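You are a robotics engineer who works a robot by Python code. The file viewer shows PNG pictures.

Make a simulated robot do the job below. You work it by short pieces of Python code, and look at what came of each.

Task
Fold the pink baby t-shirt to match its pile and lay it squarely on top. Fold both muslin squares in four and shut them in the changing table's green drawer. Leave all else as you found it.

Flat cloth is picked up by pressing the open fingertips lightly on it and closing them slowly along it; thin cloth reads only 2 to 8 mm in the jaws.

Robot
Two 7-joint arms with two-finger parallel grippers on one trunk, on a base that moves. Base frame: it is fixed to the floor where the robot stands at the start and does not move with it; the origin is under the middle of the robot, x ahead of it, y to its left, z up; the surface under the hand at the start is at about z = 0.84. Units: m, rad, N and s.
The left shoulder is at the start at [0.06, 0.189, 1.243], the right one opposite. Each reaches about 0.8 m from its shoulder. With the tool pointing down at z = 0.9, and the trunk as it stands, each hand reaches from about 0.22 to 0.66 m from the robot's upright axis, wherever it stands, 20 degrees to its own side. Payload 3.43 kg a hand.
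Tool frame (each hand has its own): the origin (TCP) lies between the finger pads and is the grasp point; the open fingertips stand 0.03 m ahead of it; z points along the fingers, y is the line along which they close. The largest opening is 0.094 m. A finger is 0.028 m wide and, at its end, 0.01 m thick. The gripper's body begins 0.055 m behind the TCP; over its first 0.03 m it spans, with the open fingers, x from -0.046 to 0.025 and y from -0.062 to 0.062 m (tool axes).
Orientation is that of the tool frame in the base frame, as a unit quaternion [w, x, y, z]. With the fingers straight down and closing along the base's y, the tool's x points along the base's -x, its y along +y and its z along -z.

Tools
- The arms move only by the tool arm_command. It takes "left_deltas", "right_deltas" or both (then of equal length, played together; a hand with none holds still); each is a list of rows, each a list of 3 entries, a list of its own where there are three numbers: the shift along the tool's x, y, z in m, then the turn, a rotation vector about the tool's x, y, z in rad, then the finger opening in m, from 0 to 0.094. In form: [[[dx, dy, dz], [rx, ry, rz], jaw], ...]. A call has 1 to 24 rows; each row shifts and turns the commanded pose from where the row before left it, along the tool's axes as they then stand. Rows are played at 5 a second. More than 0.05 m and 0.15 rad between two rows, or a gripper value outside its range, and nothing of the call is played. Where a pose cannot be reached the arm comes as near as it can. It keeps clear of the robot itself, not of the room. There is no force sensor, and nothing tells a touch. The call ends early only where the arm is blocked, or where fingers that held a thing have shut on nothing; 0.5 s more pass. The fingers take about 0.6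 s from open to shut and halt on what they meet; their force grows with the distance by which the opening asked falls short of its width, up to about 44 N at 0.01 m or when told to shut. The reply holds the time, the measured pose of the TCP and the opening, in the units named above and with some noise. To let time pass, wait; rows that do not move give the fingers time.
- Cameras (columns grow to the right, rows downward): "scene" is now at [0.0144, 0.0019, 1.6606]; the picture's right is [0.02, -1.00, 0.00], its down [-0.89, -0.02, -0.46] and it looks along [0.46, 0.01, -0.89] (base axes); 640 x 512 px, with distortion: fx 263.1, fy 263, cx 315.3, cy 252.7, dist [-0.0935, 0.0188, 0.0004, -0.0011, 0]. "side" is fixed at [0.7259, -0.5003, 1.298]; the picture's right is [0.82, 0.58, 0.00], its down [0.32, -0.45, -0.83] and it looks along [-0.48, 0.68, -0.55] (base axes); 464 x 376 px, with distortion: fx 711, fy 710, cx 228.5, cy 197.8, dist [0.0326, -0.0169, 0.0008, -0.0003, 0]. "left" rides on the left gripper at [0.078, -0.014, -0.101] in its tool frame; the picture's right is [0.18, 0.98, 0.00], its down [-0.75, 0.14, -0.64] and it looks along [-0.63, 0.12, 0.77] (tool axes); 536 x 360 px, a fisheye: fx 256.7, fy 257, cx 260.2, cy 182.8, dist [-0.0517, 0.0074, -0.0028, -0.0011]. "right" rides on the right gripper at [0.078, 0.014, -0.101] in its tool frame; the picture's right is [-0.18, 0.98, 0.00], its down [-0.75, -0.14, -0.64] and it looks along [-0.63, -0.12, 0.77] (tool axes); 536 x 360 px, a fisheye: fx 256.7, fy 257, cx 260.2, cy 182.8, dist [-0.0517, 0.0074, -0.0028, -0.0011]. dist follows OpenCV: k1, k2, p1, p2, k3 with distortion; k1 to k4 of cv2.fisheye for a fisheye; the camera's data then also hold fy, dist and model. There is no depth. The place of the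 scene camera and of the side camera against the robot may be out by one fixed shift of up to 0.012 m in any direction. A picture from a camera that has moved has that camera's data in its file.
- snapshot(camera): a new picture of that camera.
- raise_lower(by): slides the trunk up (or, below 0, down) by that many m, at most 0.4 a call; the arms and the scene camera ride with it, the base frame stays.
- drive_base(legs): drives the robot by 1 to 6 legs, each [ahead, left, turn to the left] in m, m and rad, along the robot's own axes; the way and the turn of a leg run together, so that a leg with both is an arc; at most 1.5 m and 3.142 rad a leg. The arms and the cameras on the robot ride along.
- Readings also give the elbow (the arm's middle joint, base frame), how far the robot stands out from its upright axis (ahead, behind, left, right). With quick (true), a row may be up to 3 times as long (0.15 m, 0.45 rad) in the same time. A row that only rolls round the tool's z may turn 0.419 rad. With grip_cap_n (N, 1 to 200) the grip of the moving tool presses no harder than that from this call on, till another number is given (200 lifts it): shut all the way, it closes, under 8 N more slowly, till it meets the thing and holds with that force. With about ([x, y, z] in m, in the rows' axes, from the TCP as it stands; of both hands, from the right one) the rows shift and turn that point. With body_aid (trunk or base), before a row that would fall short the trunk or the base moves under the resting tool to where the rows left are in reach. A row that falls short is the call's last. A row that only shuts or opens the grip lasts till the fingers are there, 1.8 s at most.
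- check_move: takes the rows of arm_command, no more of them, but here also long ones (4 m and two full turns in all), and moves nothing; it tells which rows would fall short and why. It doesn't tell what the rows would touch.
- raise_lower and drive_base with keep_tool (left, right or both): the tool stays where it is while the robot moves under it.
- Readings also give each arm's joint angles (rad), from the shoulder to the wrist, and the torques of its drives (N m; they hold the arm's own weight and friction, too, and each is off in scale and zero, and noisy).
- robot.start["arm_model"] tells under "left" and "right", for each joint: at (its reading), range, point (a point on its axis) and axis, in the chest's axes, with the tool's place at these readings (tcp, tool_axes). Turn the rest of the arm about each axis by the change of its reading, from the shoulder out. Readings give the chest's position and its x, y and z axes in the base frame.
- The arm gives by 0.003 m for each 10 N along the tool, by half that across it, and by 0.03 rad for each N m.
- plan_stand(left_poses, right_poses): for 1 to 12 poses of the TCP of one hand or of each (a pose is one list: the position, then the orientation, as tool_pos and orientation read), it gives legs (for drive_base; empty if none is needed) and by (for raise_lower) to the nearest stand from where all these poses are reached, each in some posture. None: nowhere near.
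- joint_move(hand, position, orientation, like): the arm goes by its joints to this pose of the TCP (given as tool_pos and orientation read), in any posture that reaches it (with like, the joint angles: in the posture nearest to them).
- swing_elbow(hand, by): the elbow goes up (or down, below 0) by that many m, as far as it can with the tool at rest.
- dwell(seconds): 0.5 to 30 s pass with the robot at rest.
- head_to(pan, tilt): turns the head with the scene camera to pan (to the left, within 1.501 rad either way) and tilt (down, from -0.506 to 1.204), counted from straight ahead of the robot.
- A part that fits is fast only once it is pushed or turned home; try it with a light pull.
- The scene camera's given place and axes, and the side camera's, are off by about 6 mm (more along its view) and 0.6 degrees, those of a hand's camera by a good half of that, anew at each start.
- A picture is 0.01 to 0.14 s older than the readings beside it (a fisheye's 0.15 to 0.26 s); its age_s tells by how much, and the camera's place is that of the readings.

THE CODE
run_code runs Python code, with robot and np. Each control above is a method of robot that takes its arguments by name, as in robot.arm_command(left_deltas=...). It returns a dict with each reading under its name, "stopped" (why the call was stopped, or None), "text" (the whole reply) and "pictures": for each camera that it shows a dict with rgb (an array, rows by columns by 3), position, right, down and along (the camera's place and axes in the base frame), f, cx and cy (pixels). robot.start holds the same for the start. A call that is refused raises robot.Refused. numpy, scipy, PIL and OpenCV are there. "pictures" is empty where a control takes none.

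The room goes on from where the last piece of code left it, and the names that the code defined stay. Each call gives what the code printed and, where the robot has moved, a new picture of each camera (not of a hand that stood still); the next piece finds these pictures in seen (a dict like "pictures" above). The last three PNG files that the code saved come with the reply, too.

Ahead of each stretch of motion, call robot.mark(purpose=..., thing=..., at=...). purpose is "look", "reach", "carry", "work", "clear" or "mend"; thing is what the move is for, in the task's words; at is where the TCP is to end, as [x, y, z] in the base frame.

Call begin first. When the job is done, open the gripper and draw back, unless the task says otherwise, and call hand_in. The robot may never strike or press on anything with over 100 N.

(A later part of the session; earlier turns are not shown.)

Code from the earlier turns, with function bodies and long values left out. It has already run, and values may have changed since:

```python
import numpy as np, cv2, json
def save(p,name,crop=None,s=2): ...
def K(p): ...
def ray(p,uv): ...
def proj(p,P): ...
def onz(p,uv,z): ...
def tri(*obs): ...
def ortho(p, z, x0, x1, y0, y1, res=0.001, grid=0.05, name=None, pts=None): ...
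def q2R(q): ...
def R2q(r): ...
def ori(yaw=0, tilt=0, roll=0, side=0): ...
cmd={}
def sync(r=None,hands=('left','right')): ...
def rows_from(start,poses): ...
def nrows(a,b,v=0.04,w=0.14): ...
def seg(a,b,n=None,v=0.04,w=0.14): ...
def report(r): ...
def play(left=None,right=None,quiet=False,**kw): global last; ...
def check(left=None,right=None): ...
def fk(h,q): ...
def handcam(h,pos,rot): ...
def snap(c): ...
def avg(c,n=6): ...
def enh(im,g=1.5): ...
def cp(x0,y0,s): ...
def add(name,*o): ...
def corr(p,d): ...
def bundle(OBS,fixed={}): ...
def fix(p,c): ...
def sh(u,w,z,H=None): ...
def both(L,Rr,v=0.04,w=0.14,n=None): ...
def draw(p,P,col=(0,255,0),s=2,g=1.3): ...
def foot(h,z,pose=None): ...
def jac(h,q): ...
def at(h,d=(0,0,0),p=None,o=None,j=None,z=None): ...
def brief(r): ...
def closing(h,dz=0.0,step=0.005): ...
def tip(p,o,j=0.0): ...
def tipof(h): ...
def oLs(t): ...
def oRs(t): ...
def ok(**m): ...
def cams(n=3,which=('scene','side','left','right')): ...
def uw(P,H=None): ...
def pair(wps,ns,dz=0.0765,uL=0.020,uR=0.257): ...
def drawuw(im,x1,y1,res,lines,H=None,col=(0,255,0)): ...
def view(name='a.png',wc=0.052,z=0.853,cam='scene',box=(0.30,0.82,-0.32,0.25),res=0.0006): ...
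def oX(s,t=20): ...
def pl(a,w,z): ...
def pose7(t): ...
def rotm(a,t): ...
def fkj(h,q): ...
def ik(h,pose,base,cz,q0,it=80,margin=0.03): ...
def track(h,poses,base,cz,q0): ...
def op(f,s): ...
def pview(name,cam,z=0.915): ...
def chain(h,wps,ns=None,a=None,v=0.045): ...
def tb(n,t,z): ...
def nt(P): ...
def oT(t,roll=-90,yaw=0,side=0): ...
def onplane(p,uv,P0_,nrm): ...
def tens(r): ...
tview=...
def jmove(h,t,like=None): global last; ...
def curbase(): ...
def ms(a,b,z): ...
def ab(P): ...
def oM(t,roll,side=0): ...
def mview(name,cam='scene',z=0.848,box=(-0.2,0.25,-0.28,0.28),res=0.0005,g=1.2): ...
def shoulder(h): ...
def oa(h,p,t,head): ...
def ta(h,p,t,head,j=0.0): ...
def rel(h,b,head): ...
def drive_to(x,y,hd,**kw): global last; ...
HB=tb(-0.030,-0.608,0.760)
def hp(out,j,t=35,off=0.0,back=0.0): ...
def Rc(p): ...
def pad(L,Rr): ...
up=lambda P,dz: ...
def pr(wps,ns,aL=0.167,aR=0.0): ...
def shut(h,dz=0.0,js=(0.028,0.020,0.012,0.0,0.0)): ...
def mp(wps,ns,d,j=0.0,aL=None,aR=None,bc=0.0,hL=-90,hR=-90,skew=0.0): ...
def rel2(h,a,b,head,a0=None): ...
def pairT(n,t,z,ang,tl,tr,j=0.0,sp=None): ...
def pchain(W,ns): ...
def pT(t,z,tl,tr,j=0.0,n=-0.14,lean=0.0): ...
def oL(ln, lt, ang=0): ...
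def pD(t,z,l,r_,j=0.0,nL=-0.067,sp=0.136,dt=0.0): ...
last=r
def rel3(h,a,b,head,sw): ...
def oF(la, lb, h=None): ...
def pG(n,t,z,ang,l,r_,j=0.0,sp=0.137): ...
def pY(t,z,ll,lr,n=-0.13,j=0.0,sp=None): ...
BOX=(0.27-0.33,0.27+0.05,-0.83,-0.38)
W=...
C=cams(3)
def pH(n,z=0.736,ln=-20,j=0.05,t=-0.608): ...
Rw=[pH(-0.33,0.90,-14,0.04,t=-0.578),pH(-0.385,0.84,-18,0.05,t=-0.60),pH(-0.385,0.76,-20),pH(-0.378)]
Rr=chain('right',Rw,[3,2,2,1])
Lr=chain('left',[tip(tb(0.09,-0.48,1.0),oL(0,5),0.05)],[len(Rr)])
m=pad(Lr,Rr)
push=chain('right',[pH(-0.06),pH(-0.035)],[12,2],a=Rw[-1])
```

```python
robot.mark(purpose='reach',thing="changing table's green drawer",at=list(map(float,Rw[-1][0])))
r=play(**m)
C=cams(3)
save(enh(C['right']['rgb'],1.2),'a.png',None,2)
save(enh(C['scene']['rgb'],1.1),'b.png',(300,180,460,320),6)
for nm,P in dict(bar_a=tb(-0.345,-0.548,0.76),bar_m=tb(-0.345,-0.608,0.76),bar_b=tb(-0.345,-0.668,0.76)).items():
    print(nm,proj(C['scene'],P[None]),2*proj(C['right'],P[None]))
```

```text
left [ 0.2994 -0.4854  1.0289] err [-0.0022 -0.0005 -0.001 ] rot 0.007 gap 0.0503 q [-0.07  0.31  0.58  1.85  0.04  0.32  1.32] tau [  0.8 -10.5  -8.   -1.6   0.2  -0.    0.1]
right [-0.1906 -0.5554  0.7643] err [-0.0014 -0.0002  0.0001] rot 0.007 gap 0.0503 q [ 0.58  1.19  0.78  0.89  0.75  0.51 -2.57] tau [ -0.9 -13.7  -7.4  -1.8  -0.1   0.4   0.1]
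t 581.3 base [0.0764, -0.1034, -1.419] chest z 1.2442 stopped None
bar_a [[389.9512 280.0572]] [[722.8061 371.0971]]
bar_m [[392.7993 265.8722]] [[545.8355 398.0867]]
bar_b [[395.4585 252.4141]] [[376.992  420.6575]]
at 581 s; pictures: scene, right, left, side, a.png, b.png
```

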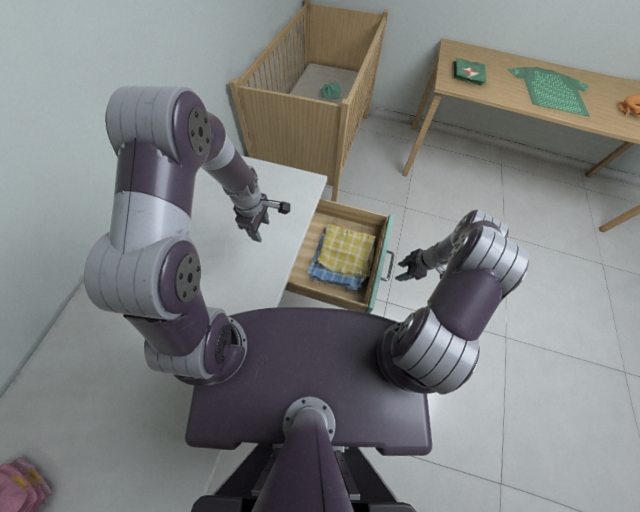

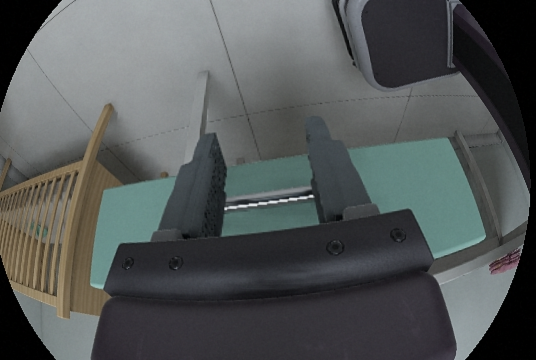

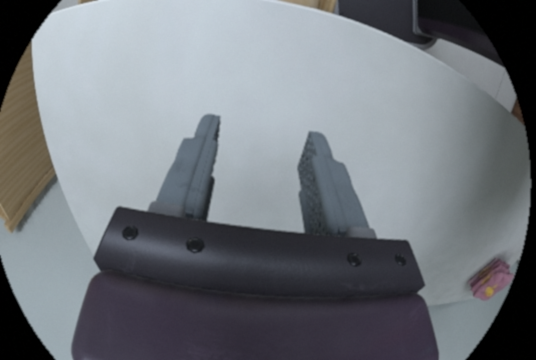

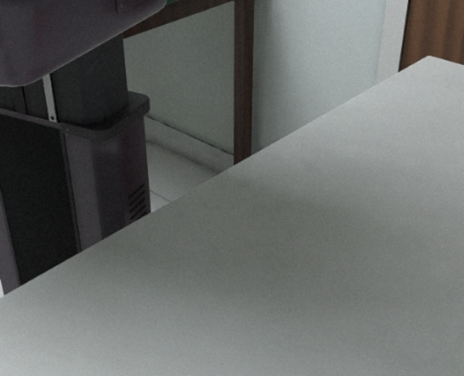

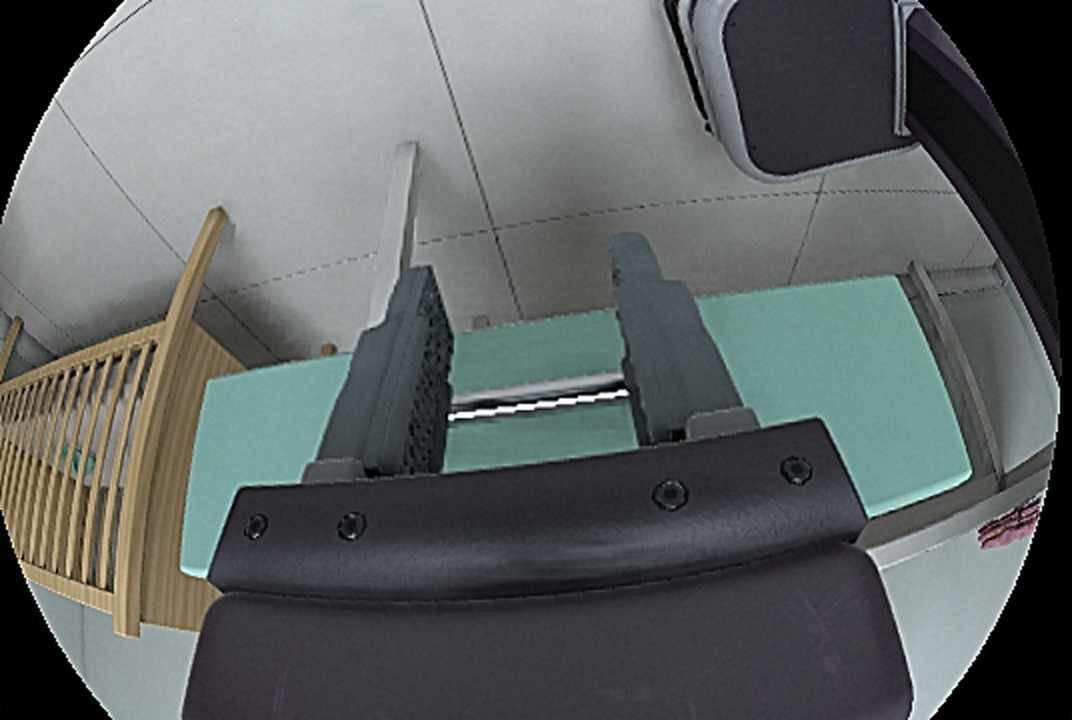

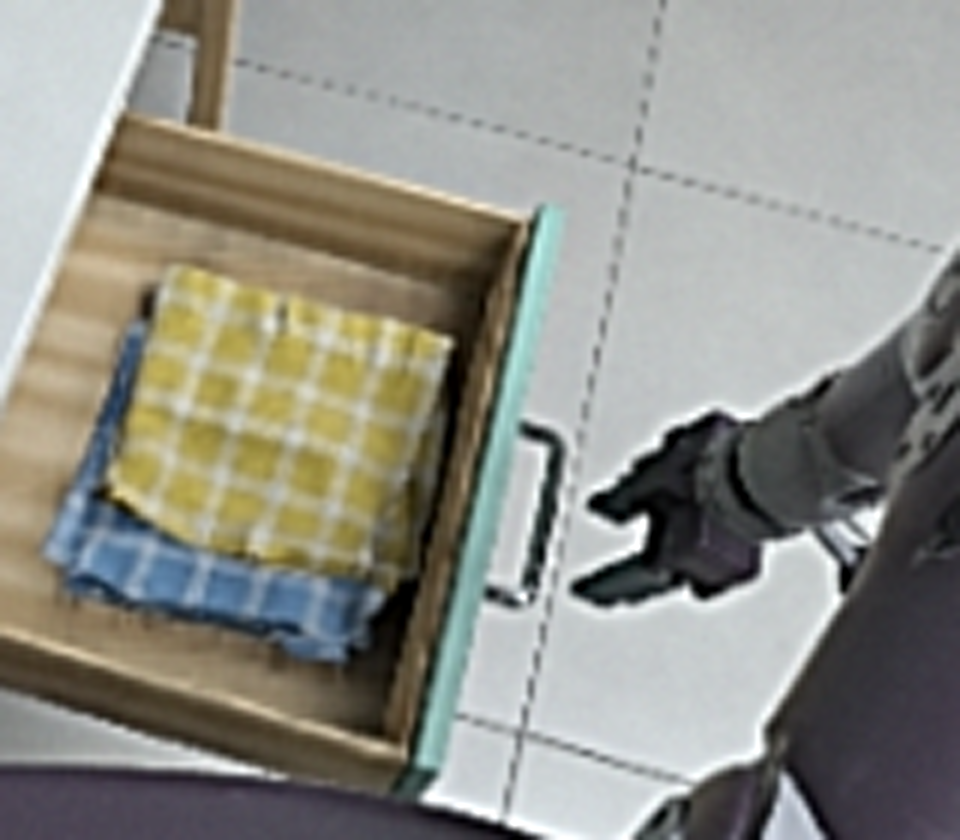

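```python
push=chain('right',[pH(-0.345),pH(-0.10),pH(-0.062)],[3,10,3])
assert ok(right=push)
robot.mark(purpose='work',thing="changing table's green drawer",at=list(map(float,pH(-0.038)[0])))
r=play(right=push)
print(nt(r['right_tool_pos'])-nt(cmd['right'][0]))
C=cams(3)
save(enh(C['right']['rgb'],1.2),'a.png',None,2)
save(enh(C['scene']['rgb'],1.1),'b.png',(260,165,400,320),6)
```

```text
every row is in reach
left [ 0.2993 -0.4855  1.0293] err [-0.0023 -0.0006 -0.0006] rot 0.007 gap 0.0503 q [-0.07  0.31  0.58  1.85  0.04  0.32  1.32] tau [  1.  -11.6  -7.6  -1.5   0.2  -0.1   0. ]
right [ 0.1197 -0.5928  0.7624] err [-0.0047  0.0016 -0.0018] rot 0.006 gap 0.0504 q [-0.22  1.32  0.6   0.86  1.02  0.36 -2.04] tau [ -4.  -19.8 -11.8  -6.2   1.2   1.2   0.3]
t 584.9 base [0.0764, -0.1034, -1.419] chest z 1.2447 stopped None
[[-0.0049  0.001  -0.0018]]
at 585 s; pictures: scene, right, side, a.png, b.png
```

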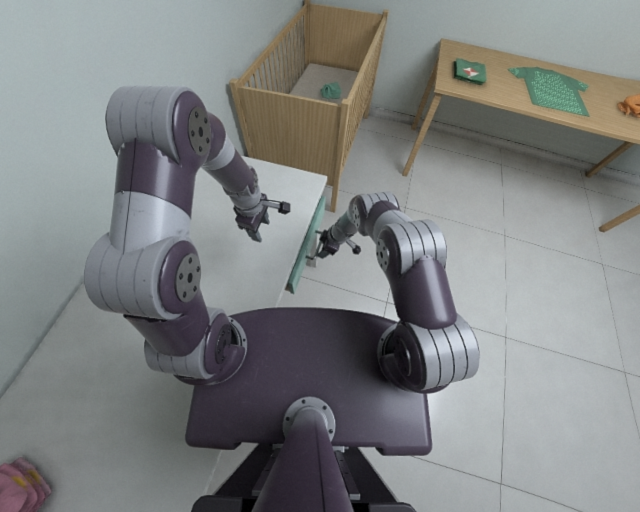

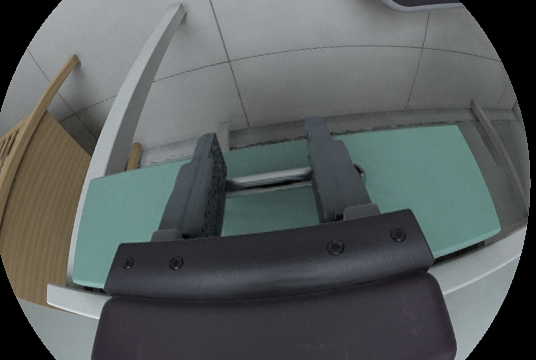

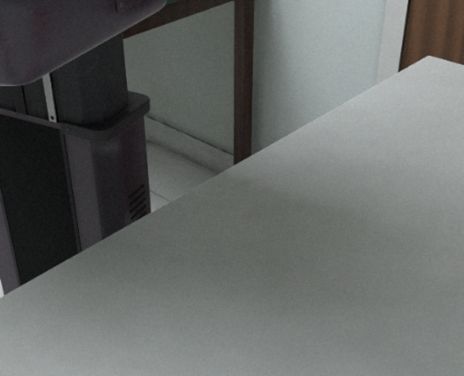

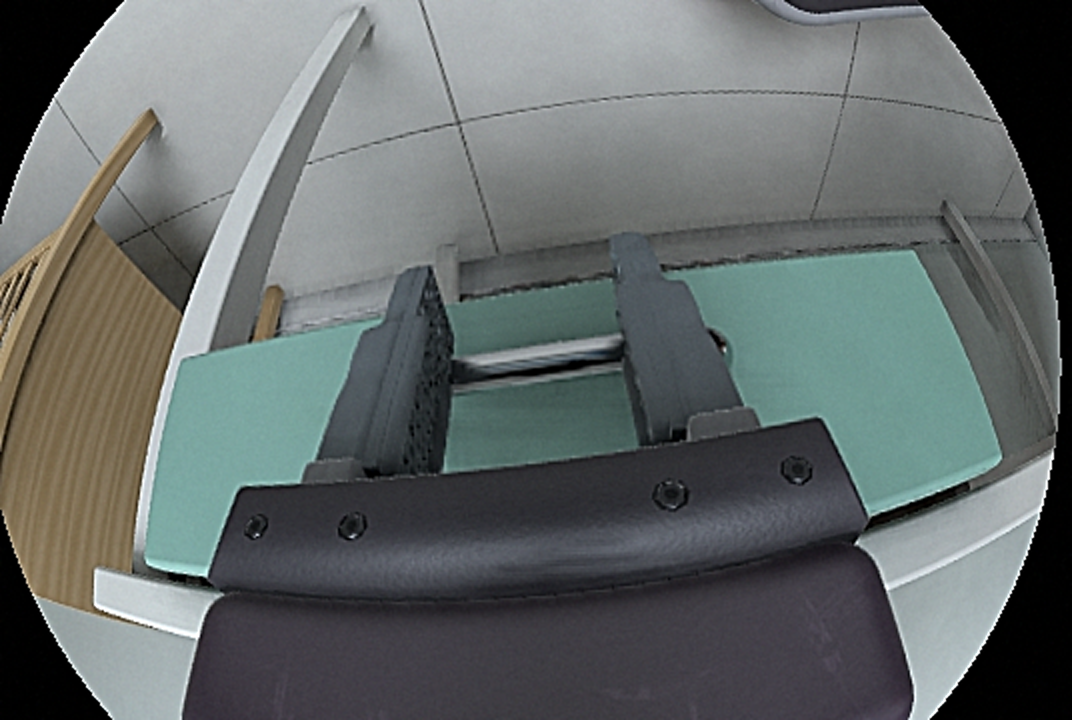

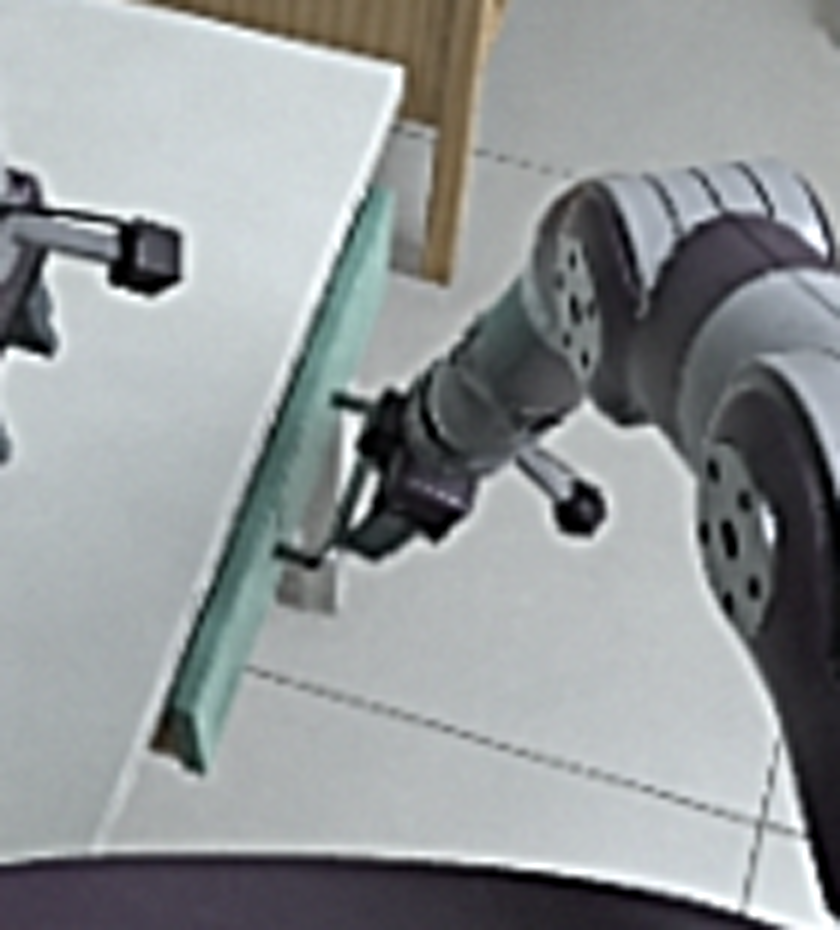

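```python
n=-0.062
for dn in [0.010,0.006,0.004,0.004,0.004,0.004,0.004,0.004]:
    n+=dn
    r=play(right=[pH(n)],quiet=True)
    e=(nt(r['right_tool_pos'])-nt(cmd['right'][0]))[0]
    print('n %.3f'%n,'actual %.4f'%(n+e[0]),np.round(e,4),np.round(r['right_joint torques'],1))
    if e[0]<-0.0078: break
C=cams(3)
save(enh(C['right']['rgb'],1.2),'a.png',None,2)
save(enh(C['scene']['rgb'],1.1),'b.png',(260,165,400,320),6)
```

```text
n -0.052 actual -0.0568 [-0.0048  0.001  -0.002 ] [ -3.8 -19.9 -12.   -6.4   1.2   1.    0.3]
n -0.046 actual -0.0512 [-0.0052  0.0009 -0.0018] [ -4.1 -19.8 -13.   -6.6   1.2   0.8   0.4]
n -0.042 actual -0.0476 [-0.0056  0.001  -0.0022] [ -3.9 -19.8 -12.4  -6.2   1.2   0.8   0.4]
n -0.038 actual -0.0423 [-0.0043  0.0012 -0.0016] [ -4.2 -19.5 -12.7  -6.2   1.1   0.6   0.4]
n -0.034 actual -0.0394 [-0.0054  0.0012 -0.0016] [ -5.  -20.6 -12.6  -6.7   1.4   0.7   0.3]
n -0.030 actual -0.0394 [-0.0094  0.0012 -0.0016] [ -8.9 -22.6 -14.8  -8.5   2.    1.3   0.5]
at 588 s; pictures: scene, right, side, a.png, b.png
```

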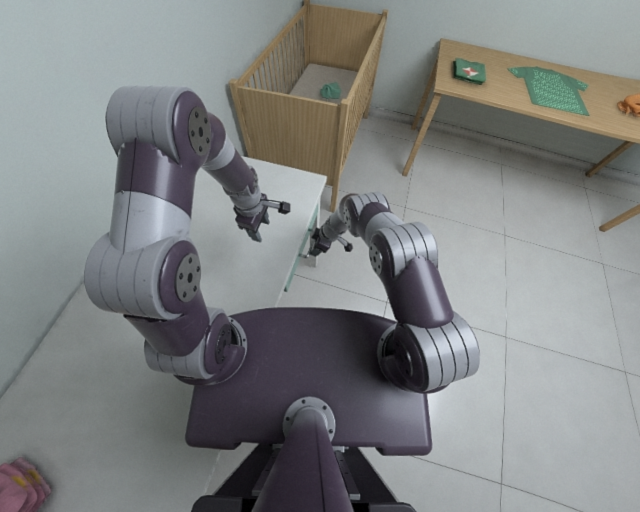

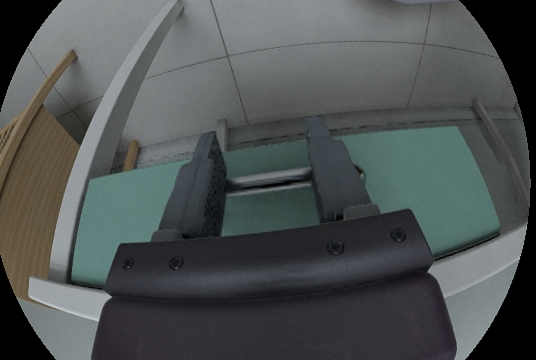

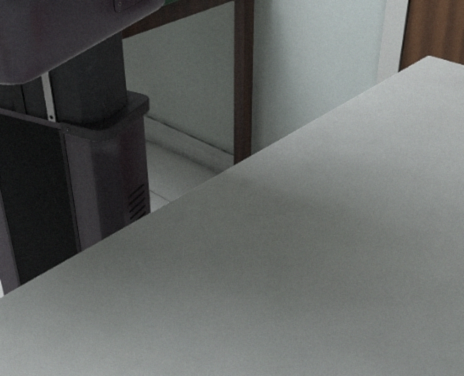

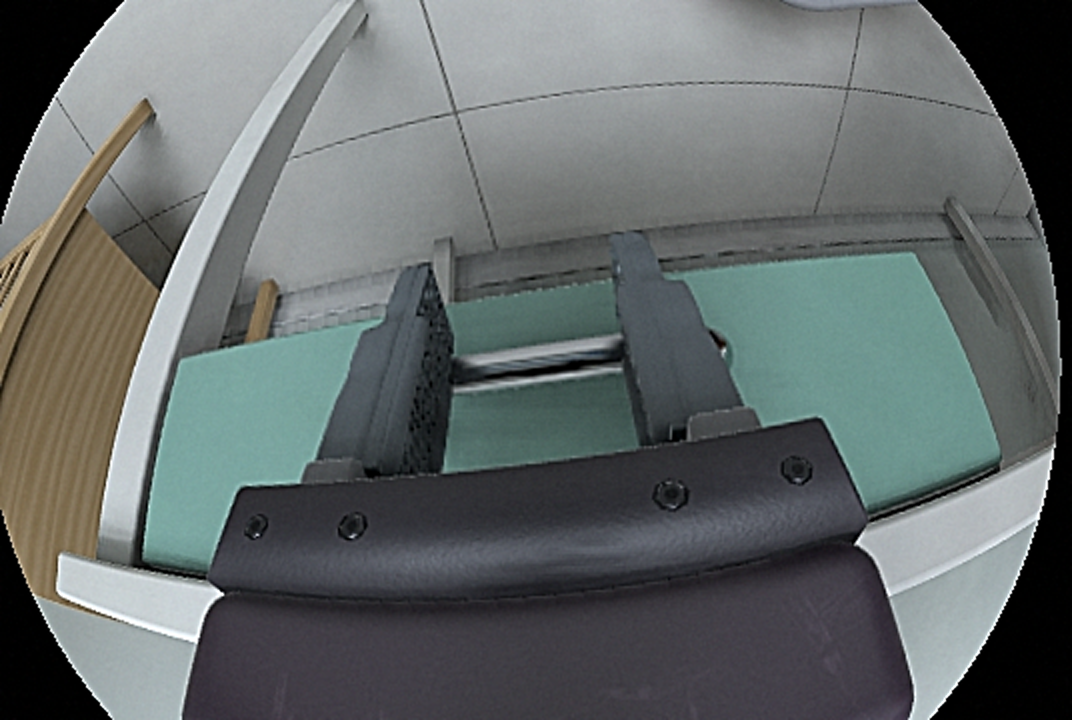

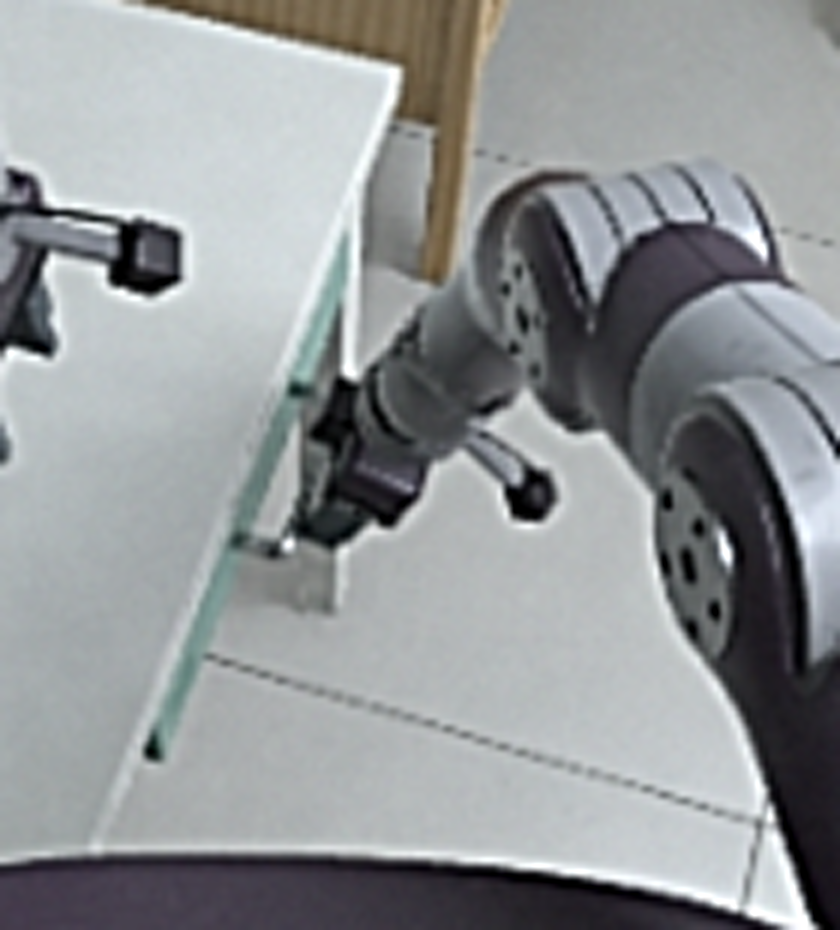

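```python
Rr=chain('right',[pH(-0.075,0.738),pH(-0.16,0.80,-20,0.07,t=-0.59),pH(-0.27,0.95,-18,0.08,t=-0.53)],[2,3,5])
assert ok(right=Rr)
robot.mark(purpose='clear',thing="changing table's green drawer",at=list(map(float,Rr[-1][0])))
r=play(right=Rr)
C=cams(4)
save(enh(C['right']['rgb'],1.2),'a.png',None,2)
save(enh(C['scene']['rgb'],1.1),'b.png',(260,165,400,320),6)
save(enh(C['scene']['rgb'],1.5),'c.png',(0,432,80,512),8)
```

```text
every row is in reach
left [ 0.2992 -0.4854  1.0292] err [-0.0024 -0.0005 -0.0007] rot 0.007 gap 0.0503 q [-0.07  0.28  0.64  1.8   0.04  0.33  1.32] tau [  0.8 -11.4  -7.9  -1.4   0.2  -0.1   0.1]
right [-0.0727 -0.492   0.9773] err [-0.0014 -0.0007 -0.0012] rot 0.008 gap 0.0808 q [ 0.27  0.21  0.99  1.7   0.97  0.39 -2.5 ] tau [-0.5 -9.4 -8.2 -1.6 -0.1  0.3  0.1]
t 591.2 base [0.0764, -0.1035, -1.419] chest z 1.2472 stopped None
at 591 s; pictures: scene, right, side, a.png, b.png, c.png
```

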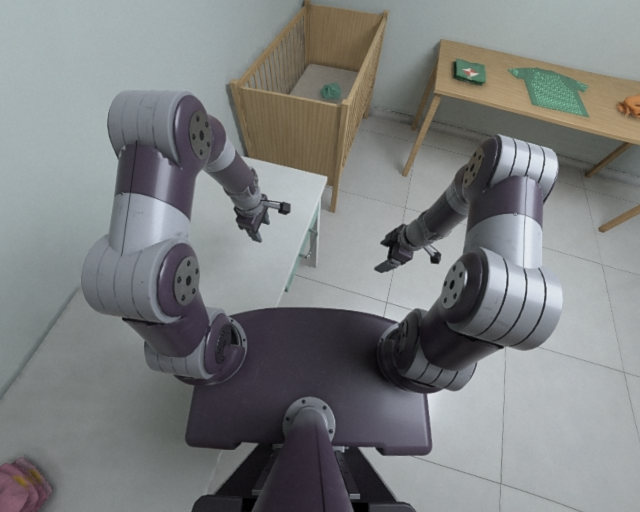

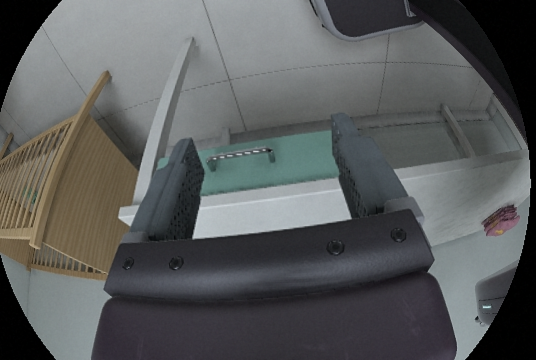

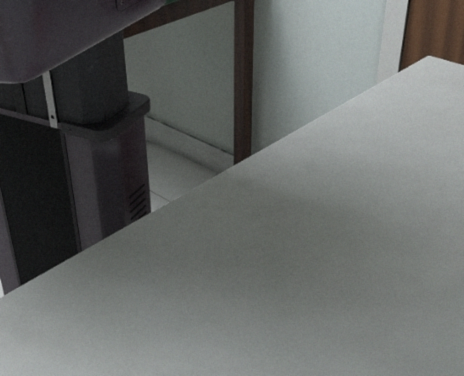

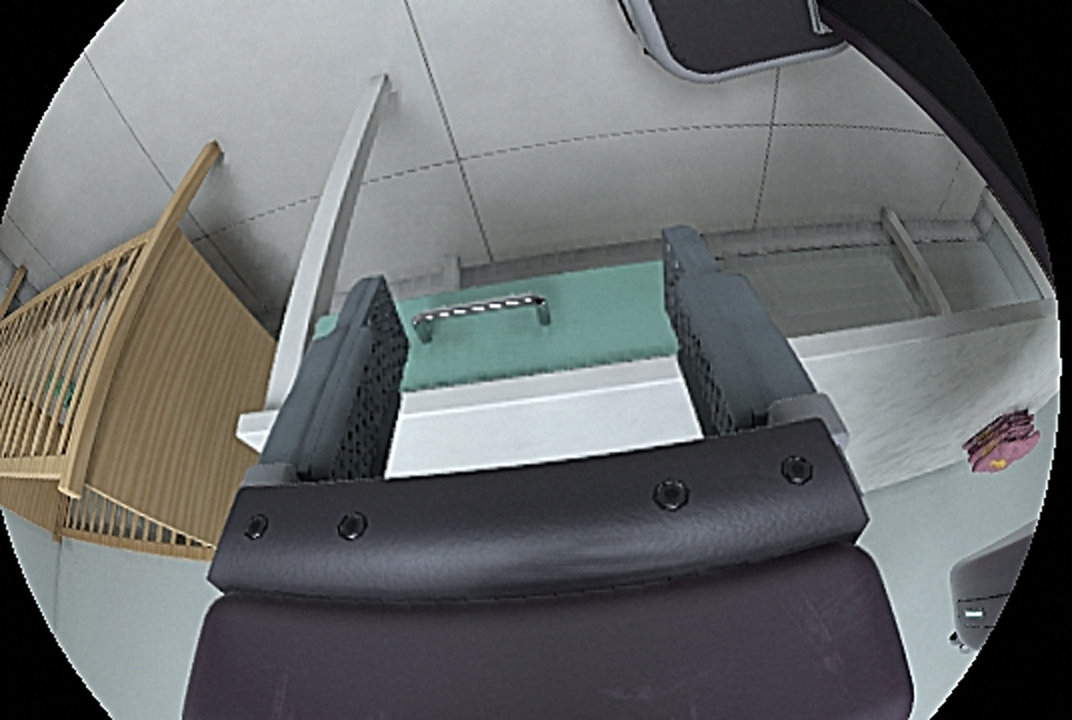

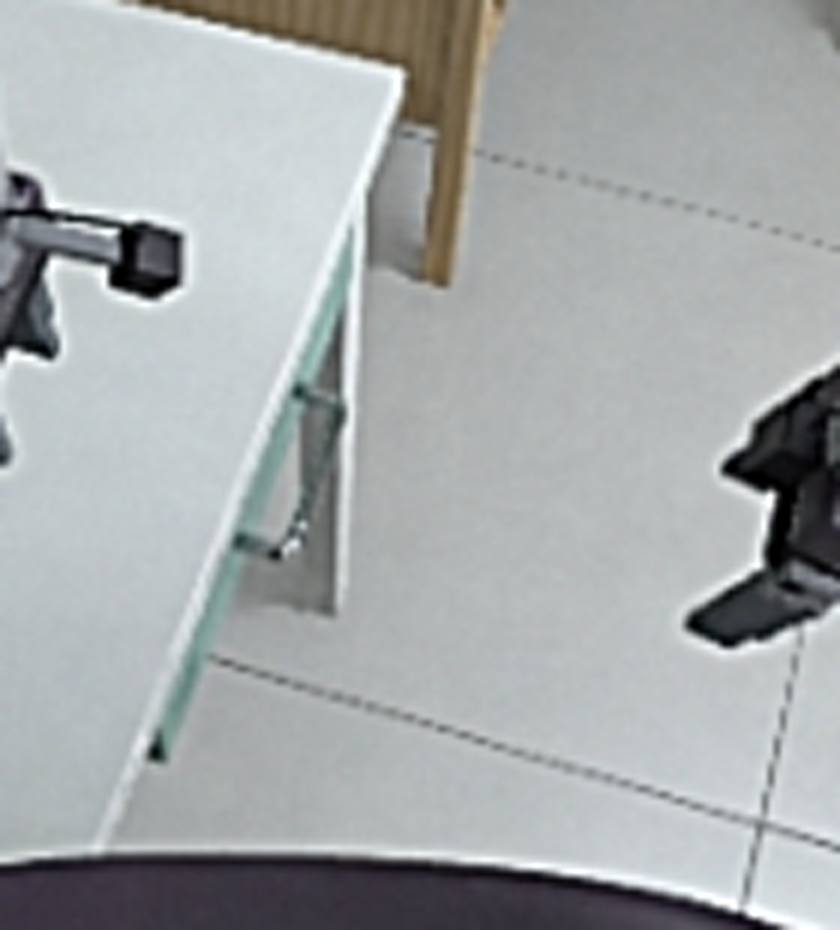

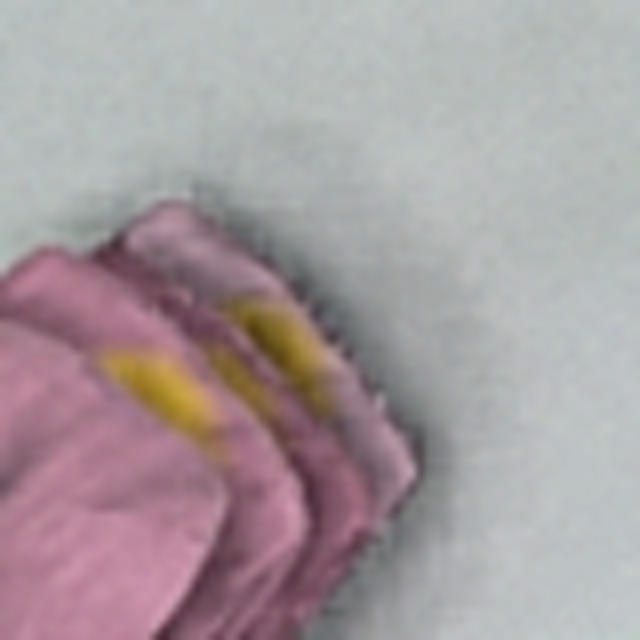

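```python
C=cams(8,('scene','left','right'))
save(enh(C['right']['rgb'],1.4),'a.png',(465,185,535,255),10)
save(enh(C['left']['rgb'],1.3),'b.png',(455,245,525,315),10)
print(last['left_finger_gap'],last['right_finger_gap'])
```

```text
0.0503 0.0808
at 591 s; pictures: a.png, b.png
```

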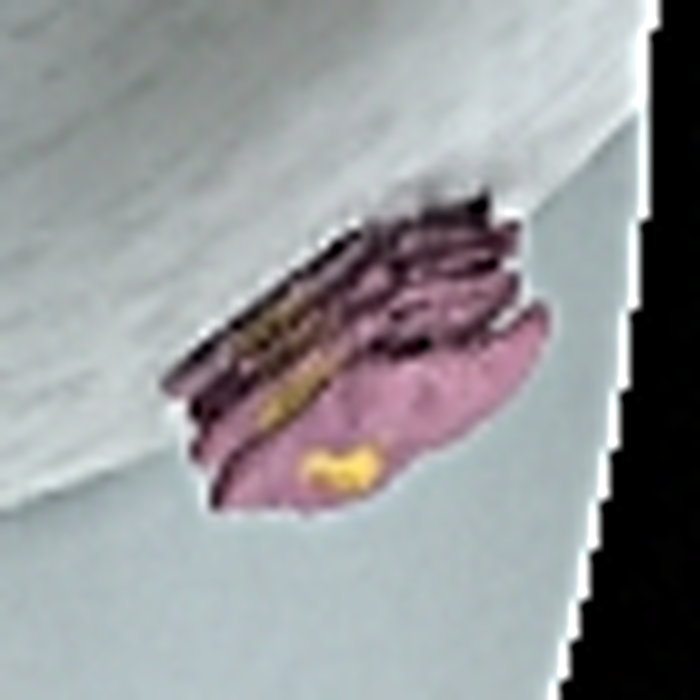

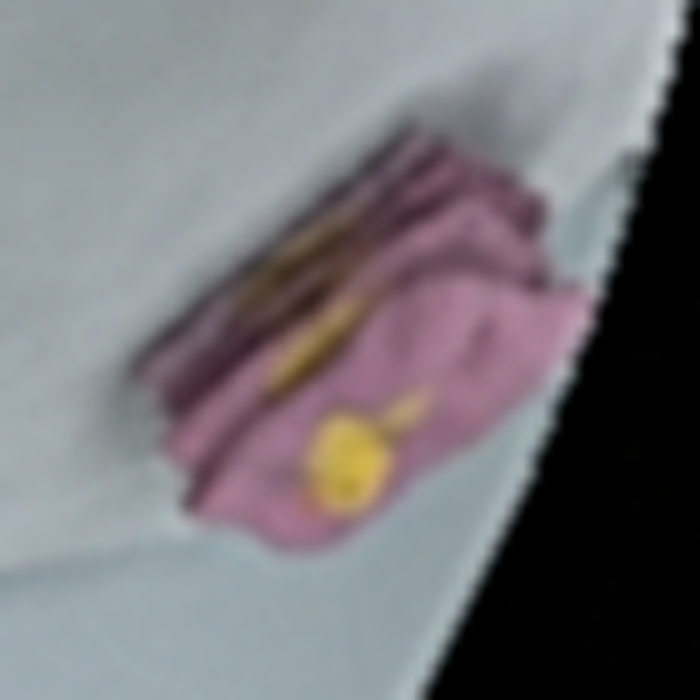

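Request:
hand_in()

```text
Handed in.
```

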